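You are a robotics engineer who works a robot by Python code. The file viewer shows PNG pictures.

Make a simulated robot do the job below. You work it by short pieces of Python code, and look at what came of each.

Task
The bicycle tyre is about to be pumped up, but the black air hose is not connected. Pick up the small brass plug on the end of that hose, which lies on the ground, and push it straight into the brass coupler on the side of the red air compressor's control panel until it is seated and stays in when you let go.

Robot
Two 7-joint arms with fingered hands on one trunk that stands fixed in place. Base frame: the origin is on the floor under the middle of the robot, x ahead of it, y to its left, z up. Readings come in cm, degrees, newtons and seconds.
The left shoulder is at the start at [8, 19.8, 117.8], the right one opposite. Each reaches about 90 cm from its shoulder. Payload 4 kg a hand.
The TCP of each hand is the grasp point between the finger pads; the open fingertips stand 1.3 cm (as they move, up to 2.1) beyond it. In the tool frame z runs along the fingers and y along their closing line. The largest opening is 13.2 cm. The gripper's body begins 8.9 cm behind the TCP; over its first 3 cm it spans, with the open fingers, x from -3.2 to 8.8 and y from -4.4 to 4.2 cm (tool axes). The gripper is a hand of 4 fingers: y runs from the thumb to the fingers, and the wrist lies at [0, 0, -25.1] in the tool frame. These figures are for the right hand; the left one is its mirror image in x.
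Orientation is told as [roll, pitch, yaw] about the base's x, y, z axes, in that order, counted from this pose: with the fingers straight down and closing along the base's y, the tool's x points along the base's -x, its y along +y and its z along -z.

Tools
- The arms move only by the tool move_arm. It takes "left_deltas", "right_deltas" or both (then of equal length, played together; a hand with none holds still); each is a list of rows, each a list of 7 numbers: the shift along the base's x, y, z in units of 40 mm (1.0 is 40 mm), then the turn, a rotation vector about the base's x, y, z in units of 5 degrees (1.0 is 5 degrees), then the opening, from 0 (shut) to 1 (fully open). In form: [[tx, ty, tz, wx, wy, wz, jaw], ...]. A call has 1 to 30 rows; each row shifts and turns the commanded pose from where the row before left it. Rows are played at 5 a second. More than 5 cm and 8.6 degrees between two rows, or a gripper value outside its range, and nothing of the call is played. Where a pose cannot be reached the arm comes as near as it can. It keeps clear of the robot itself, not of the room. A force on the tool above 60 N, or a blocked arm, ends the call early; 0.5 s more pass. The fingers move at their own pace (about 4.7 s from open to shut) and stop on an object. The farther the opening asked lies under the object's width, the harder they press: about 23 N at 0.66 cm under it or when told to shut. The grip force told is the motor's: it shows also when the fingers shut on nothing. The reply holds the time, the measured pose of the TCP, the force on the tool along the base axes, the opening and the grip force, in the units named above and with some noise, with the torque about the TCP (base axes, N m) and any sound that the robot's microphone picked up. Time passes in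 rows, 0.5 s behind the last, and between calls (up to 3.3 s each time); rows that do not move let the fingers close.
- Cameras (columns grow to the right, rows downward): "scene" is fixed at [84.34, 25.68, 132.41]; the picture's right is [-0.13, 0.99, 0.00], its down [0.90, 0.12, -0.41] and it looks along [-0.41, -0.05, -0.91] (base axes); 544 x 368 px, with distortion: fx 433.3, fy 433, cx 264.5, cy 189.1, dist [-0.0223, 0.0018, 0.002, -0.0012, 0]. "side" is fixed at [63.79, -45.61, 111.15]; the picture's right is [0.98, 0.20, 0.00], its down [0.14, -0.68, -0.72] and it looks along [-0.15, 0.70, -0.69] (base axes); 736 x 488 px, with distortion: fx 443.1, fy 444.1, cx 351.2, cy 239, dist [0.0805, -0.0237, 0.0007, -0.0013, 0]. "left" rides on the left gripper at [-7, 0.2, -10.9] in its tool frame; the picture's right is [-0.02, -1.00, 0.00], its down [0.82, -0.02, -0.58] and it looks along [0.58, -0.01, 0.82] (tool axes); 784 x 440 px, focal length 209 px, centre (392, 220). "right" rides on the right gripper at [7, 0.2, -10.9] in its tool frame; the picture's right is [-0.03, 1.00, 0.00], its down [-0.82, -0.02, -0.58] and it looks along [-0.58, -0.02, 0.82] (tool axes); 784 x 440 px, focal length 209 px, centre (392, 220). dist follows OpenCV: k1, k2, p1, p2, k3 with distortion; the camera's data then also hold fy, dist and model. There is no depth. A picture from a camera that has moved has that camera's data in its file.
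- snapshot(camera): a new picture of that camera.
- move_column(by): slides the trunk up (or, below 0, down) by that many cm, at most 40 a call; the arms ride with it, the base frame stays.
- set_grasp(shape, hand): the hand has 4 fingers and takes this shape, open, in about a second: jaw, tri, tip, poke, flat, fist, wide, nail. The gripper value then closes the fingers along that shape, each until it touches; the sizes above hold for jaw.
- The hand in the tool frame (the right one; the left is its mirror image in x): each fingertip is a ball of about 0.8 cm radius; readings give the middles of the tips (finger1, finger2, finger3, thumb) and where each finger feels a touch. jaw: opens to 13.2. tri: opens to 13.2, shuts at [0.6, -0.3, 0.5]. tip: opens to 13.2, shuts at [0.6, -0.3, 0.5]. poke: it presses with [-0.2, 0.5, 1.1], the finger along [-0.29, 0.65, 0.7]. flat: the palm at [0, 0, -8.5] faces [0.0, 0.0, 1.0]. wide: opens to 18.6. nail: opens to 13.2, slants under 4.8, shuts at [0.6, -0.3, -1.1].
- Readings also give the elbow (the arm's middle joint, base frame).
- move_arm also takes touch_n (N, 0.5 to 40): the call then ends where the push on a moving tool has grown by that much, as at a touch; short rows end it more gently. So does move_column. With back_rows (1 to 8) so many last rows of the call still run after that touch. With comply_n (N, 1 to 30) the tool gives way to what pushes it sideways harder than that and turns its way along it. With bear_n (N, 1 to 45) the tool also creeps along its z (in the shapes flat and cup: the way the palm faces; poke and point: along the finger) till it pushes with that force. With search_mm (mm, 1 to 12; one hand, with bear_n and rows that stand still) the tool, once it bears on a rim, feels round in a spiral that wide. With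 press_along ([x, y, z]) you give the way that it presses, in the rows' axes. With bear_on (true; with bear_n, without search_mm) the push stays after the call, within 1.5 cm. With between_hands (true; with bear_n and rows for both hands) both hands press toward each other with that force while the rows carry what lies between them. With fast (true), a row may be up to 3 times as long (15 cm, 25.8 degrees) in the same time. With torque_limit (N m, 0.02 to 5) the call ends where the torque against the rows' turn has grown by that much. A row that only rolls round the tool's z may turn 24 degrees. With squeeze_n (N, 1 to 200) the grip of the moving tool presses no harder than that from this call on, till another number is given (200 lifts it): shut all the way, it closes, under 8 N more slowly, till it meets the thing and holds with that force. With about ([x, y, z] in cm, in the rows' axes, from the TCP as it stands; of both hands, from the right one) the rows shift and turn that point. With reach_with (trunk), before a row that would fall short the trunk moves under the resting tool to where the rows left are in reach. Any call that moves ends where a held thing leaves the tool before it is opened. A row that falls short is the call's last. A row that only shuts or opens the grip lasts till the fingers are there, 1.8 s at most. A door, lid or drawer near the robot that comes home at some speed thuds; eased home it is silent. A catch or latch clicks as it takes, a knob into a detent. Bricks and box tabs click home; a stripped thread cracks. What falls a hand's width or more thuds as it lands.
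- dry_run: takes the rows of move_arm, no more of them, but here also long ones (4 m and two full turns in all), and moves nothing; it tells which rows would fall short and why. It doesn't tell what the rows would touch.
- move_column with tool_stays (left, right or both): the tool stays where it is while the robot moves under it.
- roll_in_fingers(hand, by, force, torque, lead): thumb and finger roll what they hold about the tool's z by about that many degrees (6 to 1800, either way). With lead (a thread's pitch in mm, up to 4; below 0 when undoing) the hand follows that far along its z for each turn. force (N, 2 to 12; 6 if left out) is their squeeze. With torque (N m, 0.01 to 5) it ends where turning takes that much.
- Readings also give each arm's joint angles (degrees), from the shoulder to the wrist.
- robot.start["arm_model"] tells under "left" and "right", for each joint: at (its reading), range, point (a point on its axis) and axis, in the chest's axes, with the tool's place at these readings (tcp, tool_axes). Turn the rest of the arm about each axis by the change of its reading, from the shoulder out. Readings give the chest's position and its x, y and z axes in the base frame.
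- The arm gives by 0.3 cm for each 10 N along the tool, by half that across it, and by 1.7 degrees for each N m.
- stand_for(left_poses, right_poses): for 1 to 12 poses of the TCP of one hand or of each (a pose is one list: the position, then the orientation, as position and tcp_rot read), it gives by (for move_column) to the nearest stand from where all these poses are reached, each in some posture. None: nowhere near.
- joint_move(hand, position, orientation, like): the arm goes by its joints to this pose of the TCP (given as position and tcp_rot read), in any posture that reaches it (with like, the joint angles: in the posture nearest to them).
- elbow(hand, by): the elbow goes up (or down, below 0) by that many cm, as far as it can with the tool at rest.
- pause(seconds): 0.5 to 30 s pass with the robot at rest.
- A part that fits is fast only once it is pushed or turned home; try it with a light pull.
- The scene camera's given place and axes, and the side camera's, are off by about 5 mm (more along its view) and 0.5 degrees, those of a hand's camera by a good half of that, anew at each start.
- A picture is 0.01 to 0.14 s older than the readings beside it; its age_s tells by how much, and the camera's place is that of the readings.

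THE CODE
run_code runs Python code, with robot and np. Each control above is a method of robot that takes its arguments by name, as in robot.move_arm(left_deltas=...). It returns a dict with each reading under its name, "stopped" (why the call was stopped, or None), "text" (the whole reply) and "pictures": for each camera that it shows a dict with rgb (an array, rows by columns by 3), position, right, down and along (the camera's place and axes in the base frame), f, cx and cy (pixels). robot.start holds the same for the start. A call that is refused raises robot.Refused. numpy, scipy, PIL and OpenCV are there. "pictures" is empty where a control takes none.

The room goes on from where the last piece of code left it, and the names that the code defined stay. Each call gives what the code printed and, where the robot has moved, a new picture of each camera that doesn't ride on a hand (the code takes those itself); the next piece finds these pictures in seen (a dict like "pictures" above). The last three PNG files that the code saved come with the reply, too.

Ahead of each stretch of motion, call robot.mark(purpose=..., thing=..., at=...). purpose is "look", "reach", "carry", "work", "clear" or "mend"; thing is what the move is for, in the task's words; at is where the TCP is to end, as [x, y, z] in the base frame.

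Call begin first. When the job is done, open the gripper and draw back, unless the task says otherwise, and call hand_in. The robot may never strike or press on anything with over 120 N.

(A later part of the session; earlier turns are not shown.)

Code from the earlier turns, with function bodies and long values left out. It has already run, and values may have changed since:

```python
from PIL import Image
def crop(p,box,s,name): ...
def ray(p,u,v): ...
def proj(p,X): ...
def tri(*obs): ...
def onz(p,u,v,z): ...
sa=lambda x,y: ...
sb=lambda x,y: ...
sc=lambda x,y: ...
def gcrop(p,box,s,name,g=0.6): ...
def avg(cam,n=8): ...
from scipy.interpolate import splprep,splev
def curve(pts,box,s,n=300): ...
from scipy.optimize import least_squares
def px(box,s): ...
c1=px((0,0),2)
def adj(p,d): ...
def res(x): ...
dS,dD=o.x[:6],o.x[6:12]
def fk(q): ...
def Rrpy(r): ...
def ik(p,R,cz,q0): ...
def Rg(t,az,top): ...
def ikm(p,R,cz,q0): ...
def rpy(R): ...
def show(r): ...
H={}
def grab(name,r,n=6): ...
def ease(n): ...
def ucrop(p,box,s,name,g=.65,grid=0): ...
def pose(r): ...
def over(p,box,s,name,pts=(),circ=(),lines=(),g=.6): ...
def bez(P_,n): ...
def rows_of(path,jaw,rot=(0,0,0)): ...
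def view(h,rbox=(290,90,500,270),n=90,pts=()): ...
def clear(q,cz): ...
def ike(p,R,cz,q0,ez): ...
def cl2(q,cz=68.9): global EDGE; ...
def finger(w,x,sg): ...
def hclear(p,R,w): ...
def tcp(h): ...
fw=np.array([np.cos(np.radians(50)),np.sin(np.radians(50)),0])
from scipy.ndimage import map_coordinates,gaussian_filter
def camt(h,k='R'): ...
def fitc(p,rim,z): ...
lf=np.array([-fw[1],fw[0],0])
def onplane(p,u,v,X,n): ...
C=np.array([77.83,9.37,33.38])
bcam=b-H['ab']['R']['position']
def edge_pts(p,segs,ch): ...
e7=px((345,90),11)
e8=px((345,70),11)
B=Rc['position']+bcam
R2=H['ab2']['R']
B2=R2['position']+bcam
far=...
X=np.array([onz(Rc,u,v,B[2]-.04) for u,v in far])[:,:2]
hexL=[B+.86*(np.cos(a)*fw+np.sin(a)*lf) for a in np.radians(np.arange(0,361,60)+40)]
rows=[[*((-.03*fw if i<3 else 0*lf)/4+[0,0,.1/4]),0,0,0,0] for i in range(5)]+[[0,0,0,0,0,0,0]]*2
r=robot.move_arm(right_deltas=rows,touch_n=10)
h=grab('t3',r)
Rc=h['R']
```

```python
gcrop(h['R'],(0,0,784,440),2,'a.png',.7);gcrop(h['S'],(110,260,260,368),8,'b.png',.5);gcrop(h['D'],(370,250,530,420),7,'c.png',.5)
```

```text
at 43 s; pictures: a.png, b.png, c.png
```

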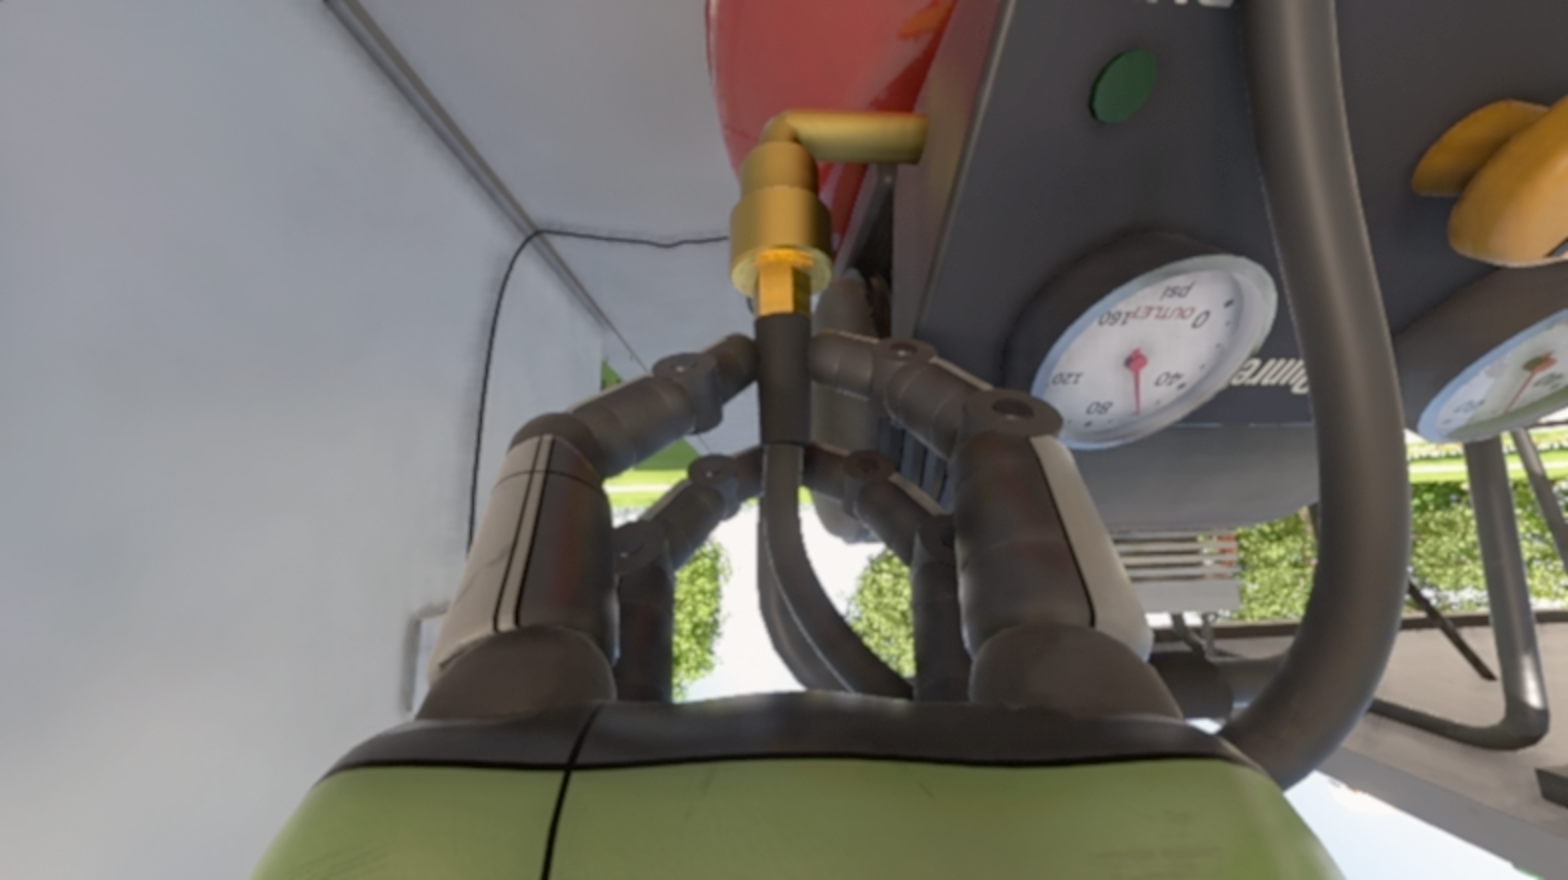

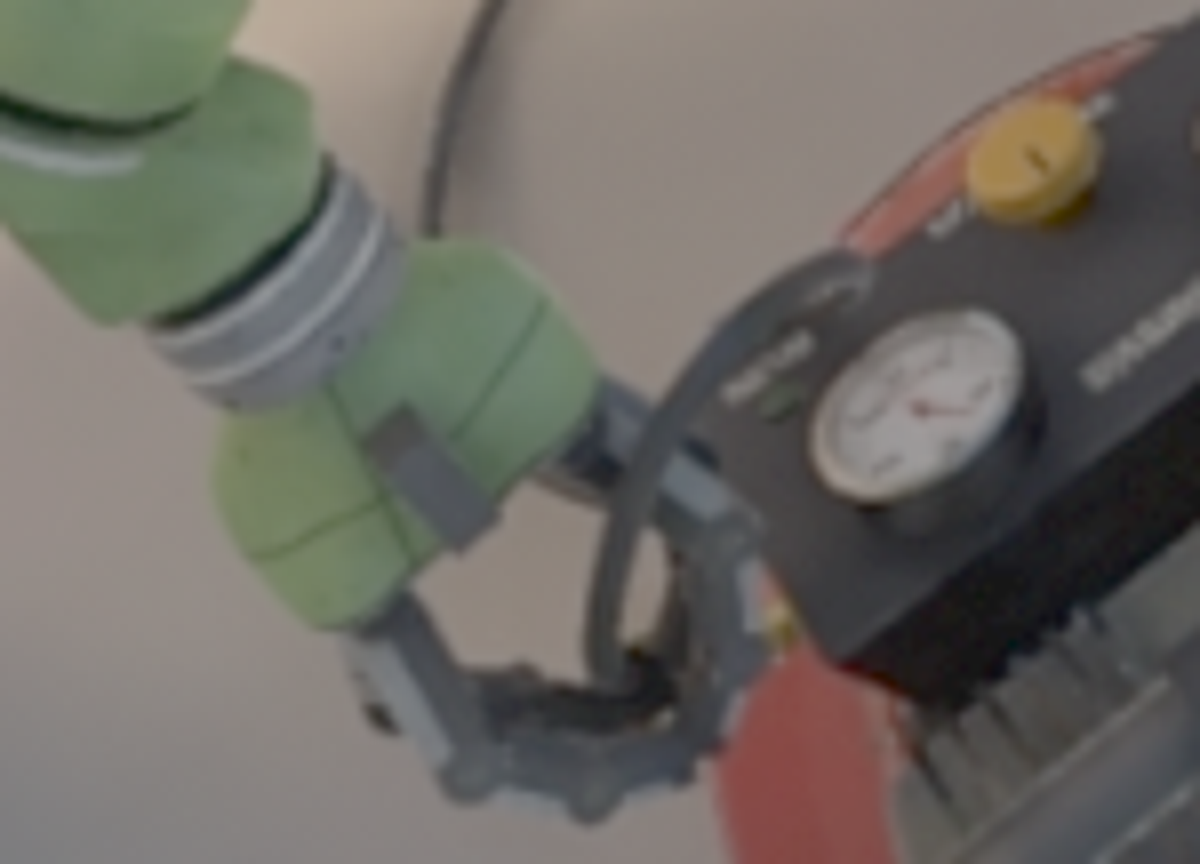

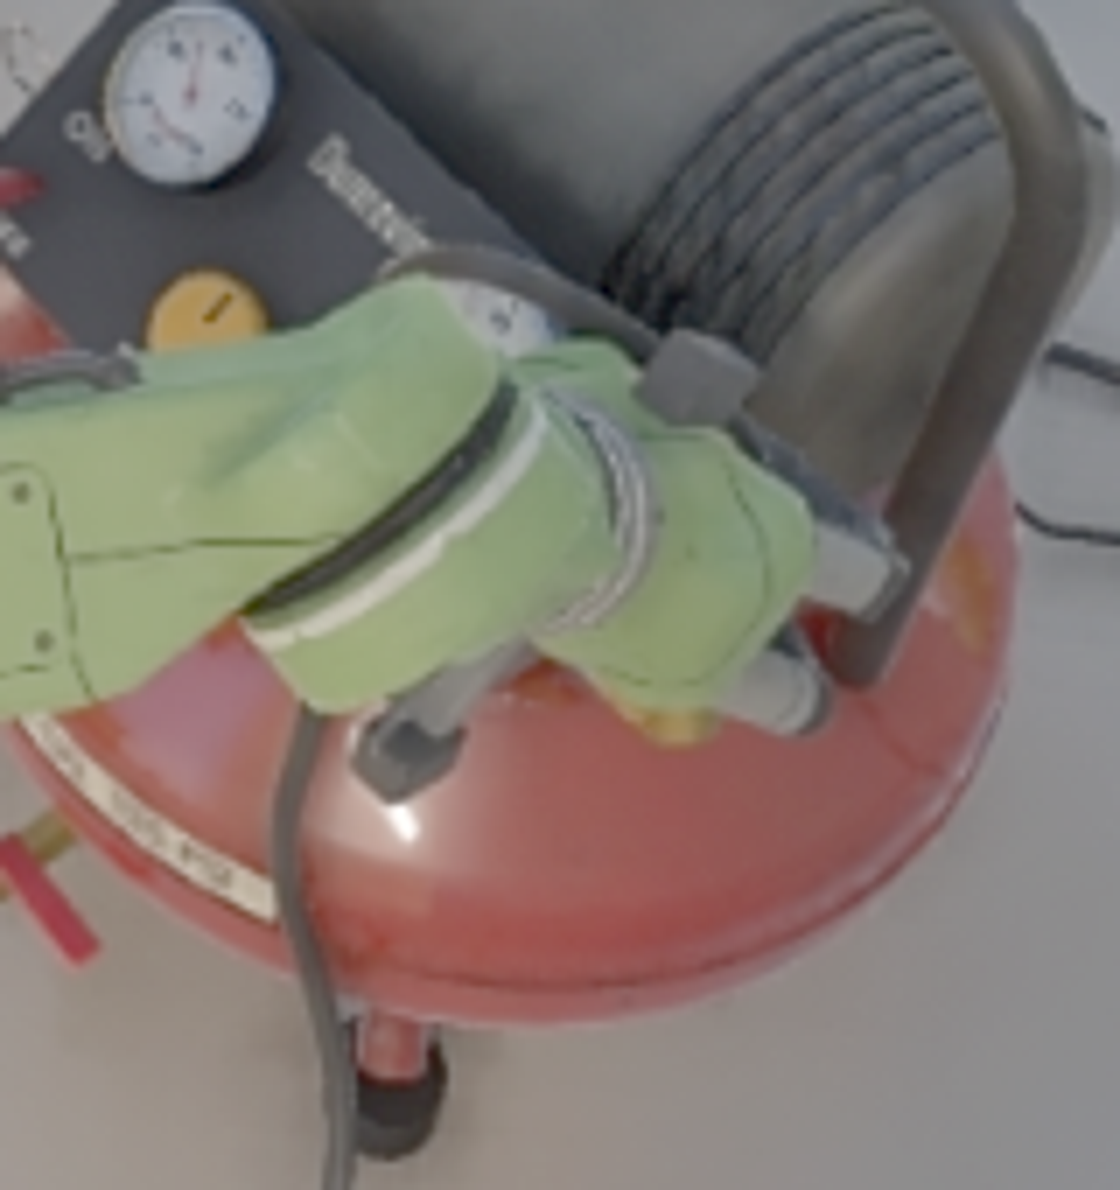

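```python
Sc=adj(h['S'],dS+np.r_[-.4,.12,0,0,0,0]);Rc=h['R']
cSS=curve([(615,680),(600,620),(615,535),(655,440),(715,350),(785,288),(840,263),(862,272),(845,297),(790,318),(730,365),(660,430)],(110,260),8)
pts=[]
for (x,y),rng_ in [((783,460),(11,14)),((785,540),(11,14)),((808,610),(10,14)),((855,675),(10,14)),((1262,752),(9,16)),((1335,670),(9,16)),((1362,560),(9,16)),((1358,430),(9,16)),((1328,280),(9,16)),((1298,130),(9,16)),((1285,10),(9,16))]:
    o_,d=ray(Rc,*c1(x,y));ts=np.linspace(*rng_,200);X=o_+ts[:,None]*d
    e=np.min(np.linalg.norm(proj(Sc,X)[:,None]-cSS[None],axis=2),1);i=e.argmin();pts.append(X[i]);print(((X[i]-C)@np.c_[fw,lf,[0,0,1]]).round(1),e[i].round(1))
pts=np.array(pts);t_,_=splprep(pts.T,s=.3);HO=np.array(splev(np.linspace(0,1,150),t_)).T
p0=tcp(h);_,R_=pose(r);up=np.array([0,0,1.])
ctrl=[p0,p0-8*fw+1.5*up,p0-12*fw+3*up-2*lf,p0-17*fw+9*up-6*lf]
path=bez(ctrl,14)
trav=-(path-p0)@fw;jaws=np.clip(.3+(trav-7)/10*.7,.3,1)
print([float(hclear(p,R_,13.2*j)) for p,j in zip(path,jaws)],jaws.round(2),path[-1])
rows=[[0,0,-.1/4,0,0,0,0],[0,0,-.1/4,0,0,0,.12],[0,0,0,0,0,0,.2],[0,0,0,0,0,0,.3]]+[[*(a/4),0,0,0,float(j)] for a,j in zip(np.diff(path,axis=0),jaws[1:])]
print(robot.dry_run(right_deltas=rows)['text'])
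```

```text
[-0.5 -0.1  5.6] 0.0
[ 0.4 -0.1  7.8] 0.0
[-0.4  0.5  9.5] 0.0
[-1.2  1.5 10.8] 0.0
[-3.3  8.5 11.4] 0.1
[-3.6  9.8  9.9] 0.1
[-3.7 10.5  8. ] 0.1
[-4.5  9.9  5.7] 0.1
[-5.1  9.2  3.3] 0.1
[-4.7  9.9 -0. ] 0.1
[-5.5  9.  -1.7] 0.1
[-0.09, 0.11, 0.62, 1.35, 1.72, 2.77, 4.18, 5.04, 5.97, 7.04, 8.2, 9.36, 10.37, 11.09, 11.36] [0.3  0.3  0.3  0.3  0.3  0.3  0.36 0.48 0.6  0.7  0.8  0.88 0.94 0.98
 1.  ] [72.11296815 -6.8618287  46.64820799]
every row is in reach
right fingertips at the last pose, as now bent (base frame): [[70.4, -6.9, 45.1], [72.5, -5.6, 47.9], [73.2, -6.2, 47.9], [72.5, -8.5, 45.1]]
at 43 s; pictures: scene, side
```

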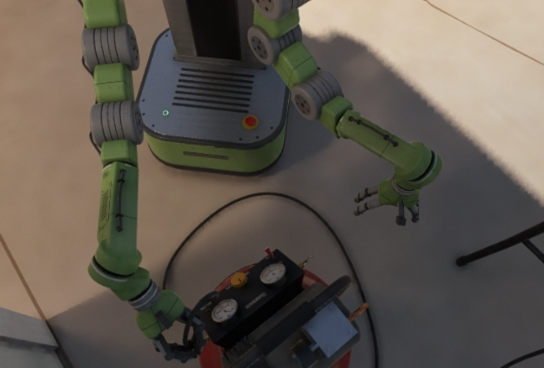

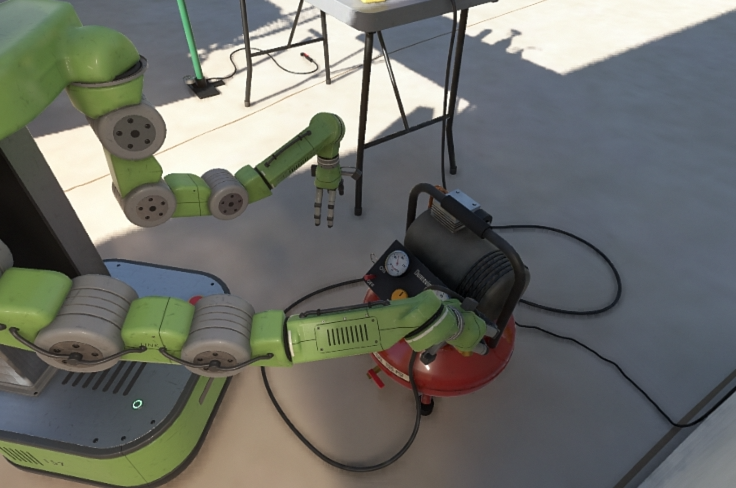

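```python
robot.mark(purpose='clear',thing='brass plug seated in the coupler',at=path[-1].round(1).tolist())
r=robot.move_arm(right_deltas=[[0,0,-.1/4,0,0,0,0],[0,0,-.1/4,0,0,0,.1],[0,0,0,0,0,0,.3]]);show(r)
ft=np.array(r['right_fingertips'])
if r['stopped'] is None and np.abs(ft[:,1]).min()>2.2:
    r=robot.move_arm(right_deltas=rows[4:]);show(r)
h=grab('end',r)
gcrop(h['R'],(0,0,784,440),2,'a.png',.7);gcrop(h['S'],(140,220,380,368),5,'b.png',.6);gcrop(h['D'],(340,230,540,420),6,'c.png',.6)
```

```text
{'stopped': None, 'time_s': 44.8, 'position': [78.38, 9.92, 37.61], 'tcp_rot': [-0.1, -45.9, 50.0], 'contact_force': [0.1, -0.4, 1.3], 'ft_torque': [0.02, -0.04, -0.02], 'width': 4.05, 'grasp_force': 0.0, 'shape': 'tri', 'fingertips': [[1.79, 2.82, 0.49], [-1.8, 2.79, 0.52], [-1.81, -2.71, 0.5], [1.76, -2.88, 0.4]], 'joint angles': [-15.1, 53.3, 8.4, 37.3, 48.0, -72.4, -109.8], 'elbow': [37.08, -12.0, 53.82], "right joints allow a turn about the tool's z of": [290.0, -60.0], 'chest position': [0.28, 0.01, 68.91]}
["right joints allow a turn about the tool's z of: [290.0, -60.0]", 'stops so far: 1']
{'stopped': None, 'time_s': 48.1, 'position': [72.06, -6.8, 46.78], 'tcp_rot': [0.1, -45.8, 49.9], 'contact_force': [0.4, 0.6, -0.1], 'ft_torque': [0.01, -0.02, 0.01], 'width': 11.21, 'grasp_force': 0.0, 'shape': 'tri', 'fingertips': [[1.82, 6.93, 0.59], [-1.72, 6.71, 0.64], [-1.79, -6.87, 0.59], [1.84, -6.88, 0.51]], 'joint angles': [1.1, 29.5, 34.5, 60.2, 69.8, -110.6, -94.3], 'elbow': [33.02, -20.15, 50.16], "right joints allow a turn about the tool's z of": [280.0, -80.0], 'chest position': [0.26, -0.02, 68.91]}
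["right joints allow a turn about the tool's z of: [280.0, -80.0]", 'stops so far: 1']
at 48 s; pictures: scene, side, a.png, b.png, c.png
```

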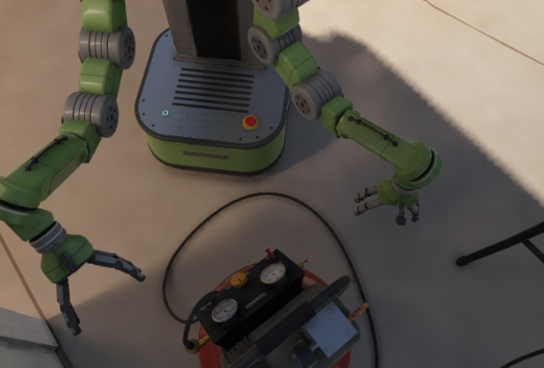

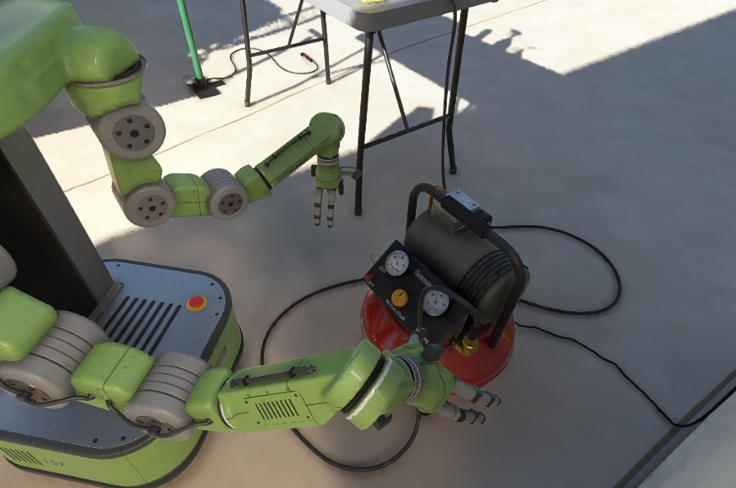

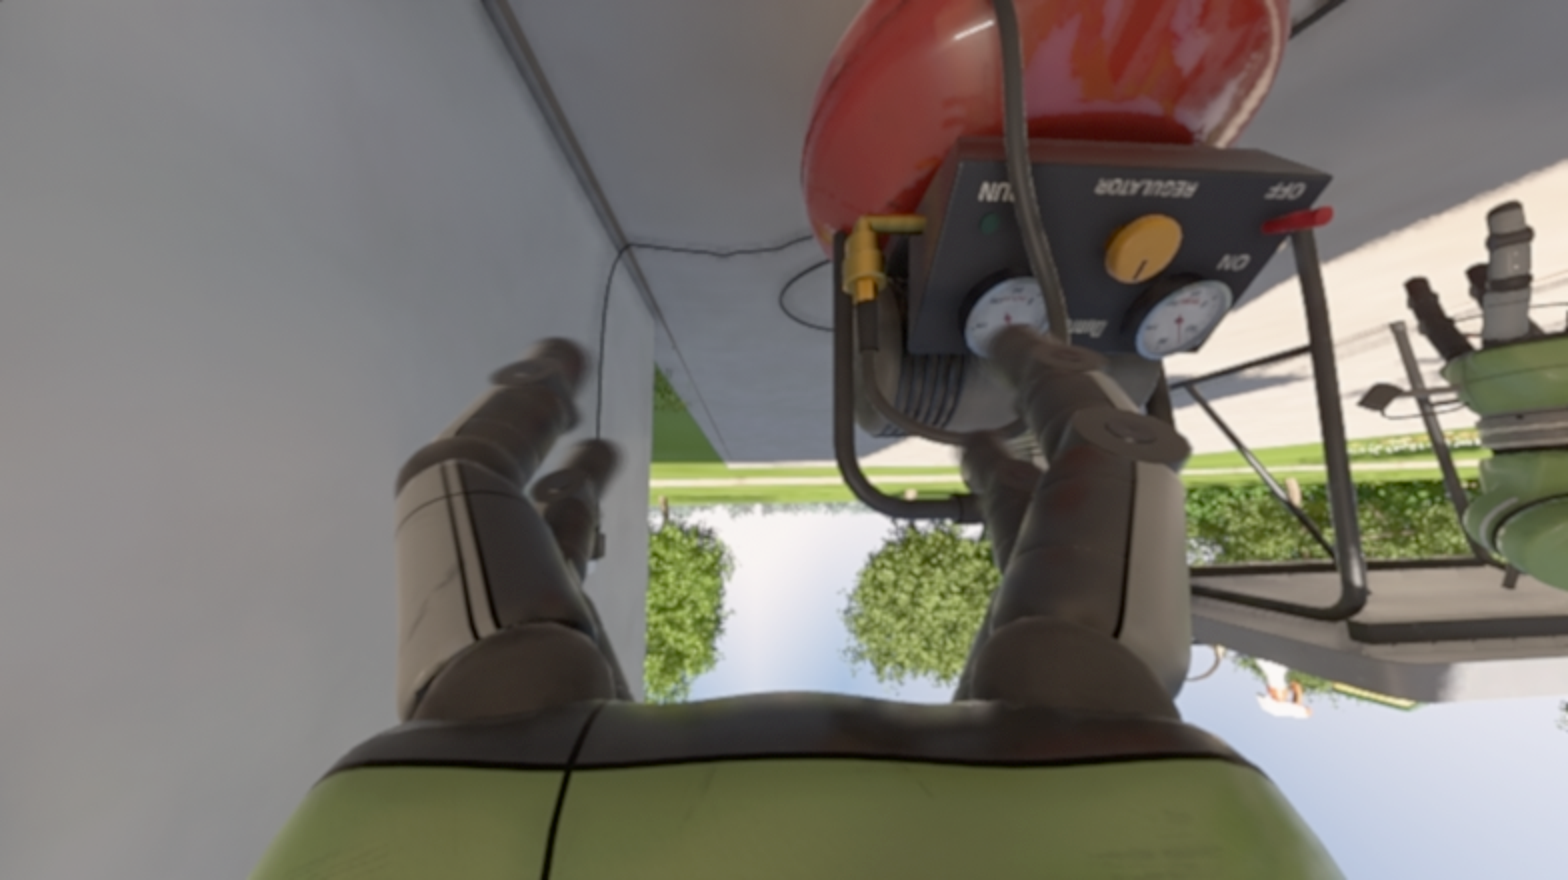

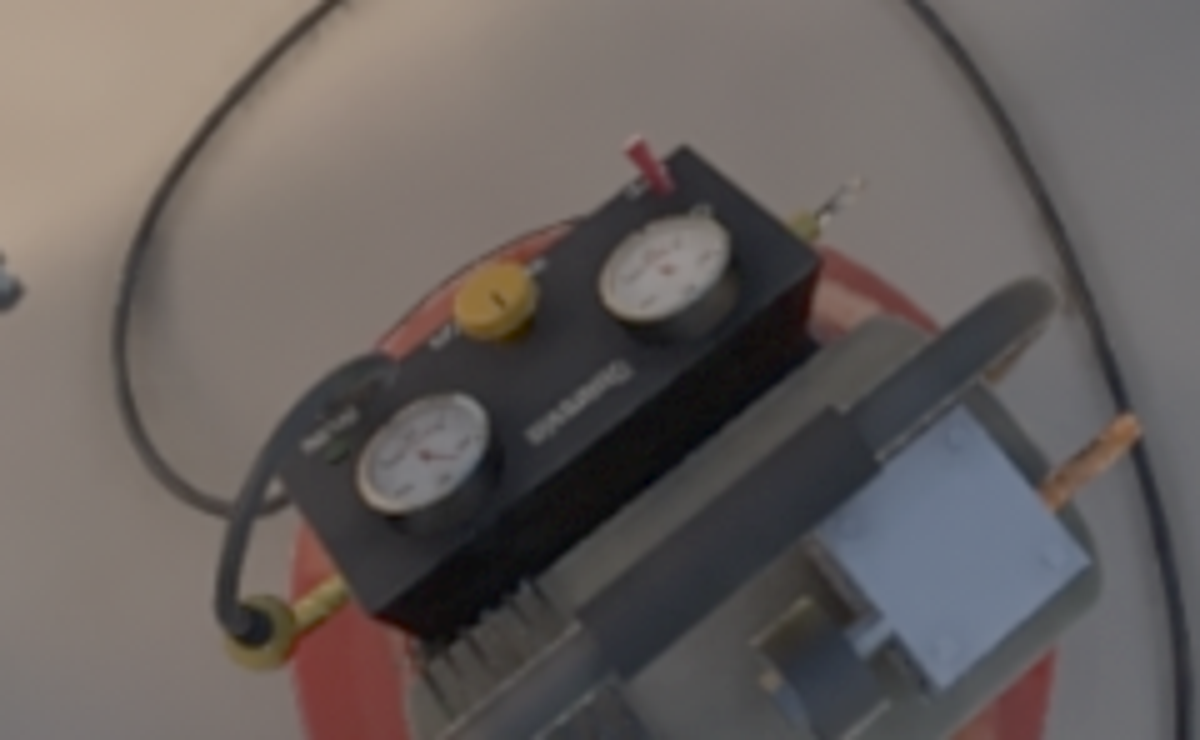

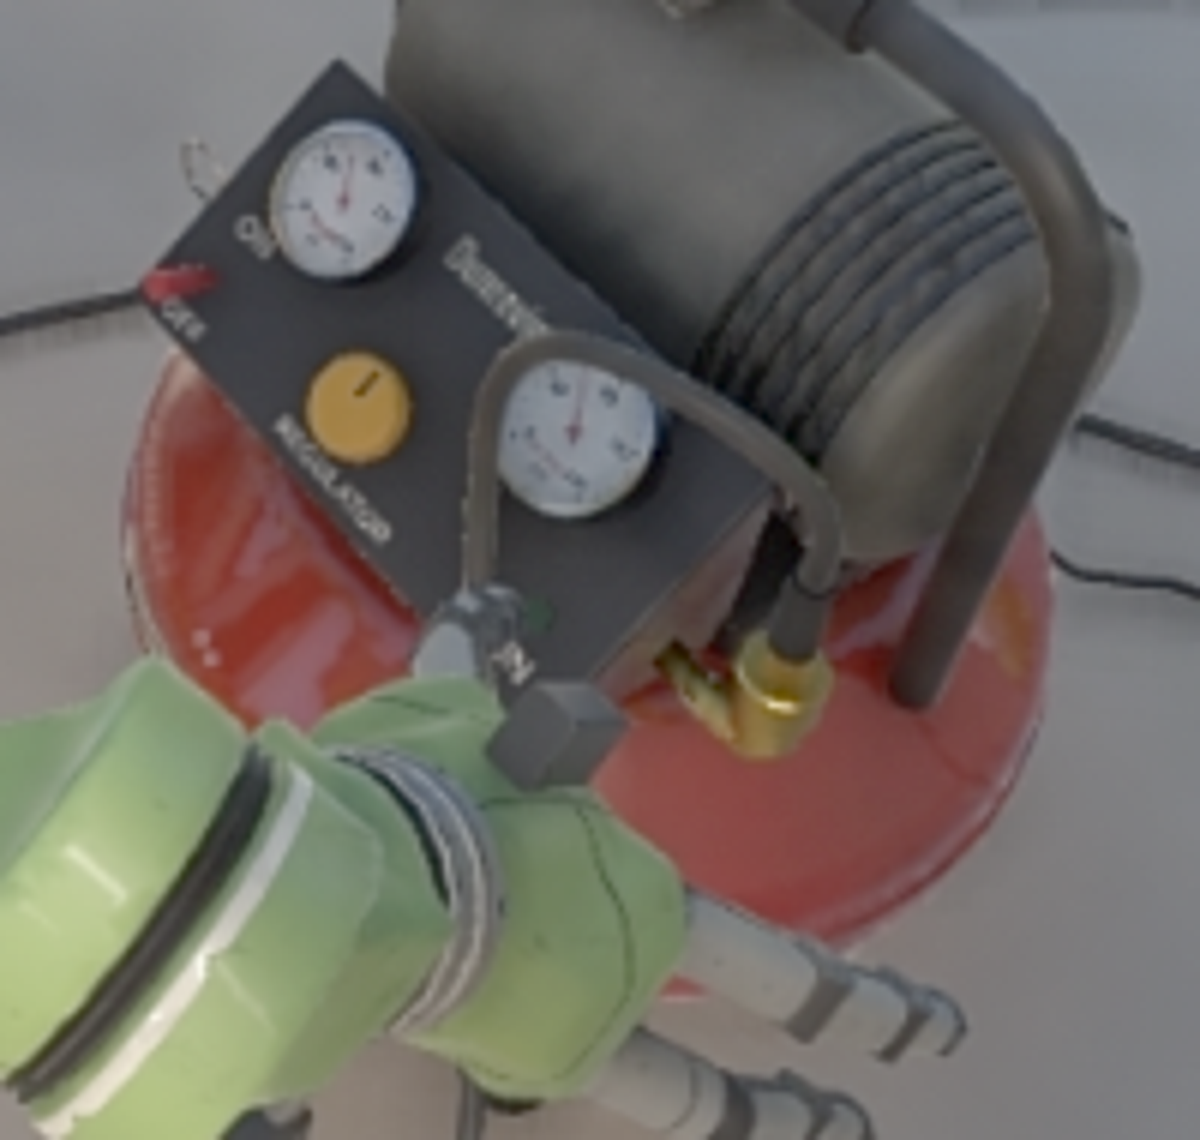

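```python
p=avg('right',4);c=proj(p,C)[0].astype(int)
im=Image.fromarray(p['rgb']).crop((c[0]-45,c[1]-45,c[0]+45,c[1]+65)).resize((810,990),Image.BICUBIC).rotate(180);im.save('a.png')
```

```text
at 48 s; pictures: a.png
```

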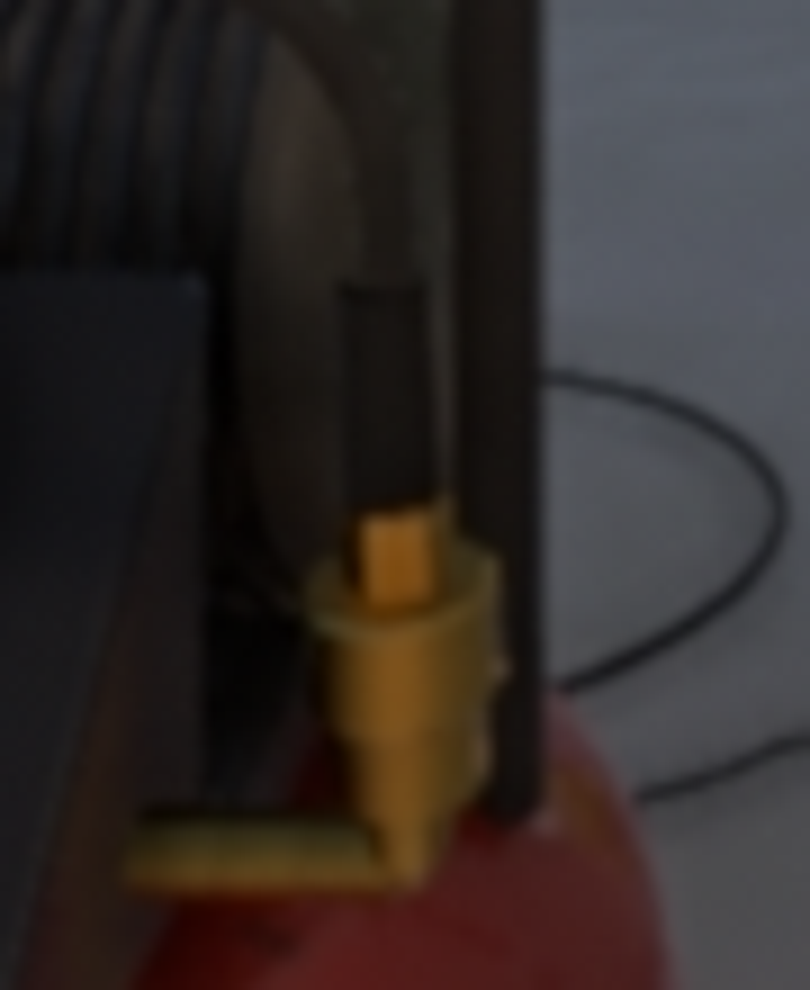

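Request:
hand_in()

```text
Handed in.
```

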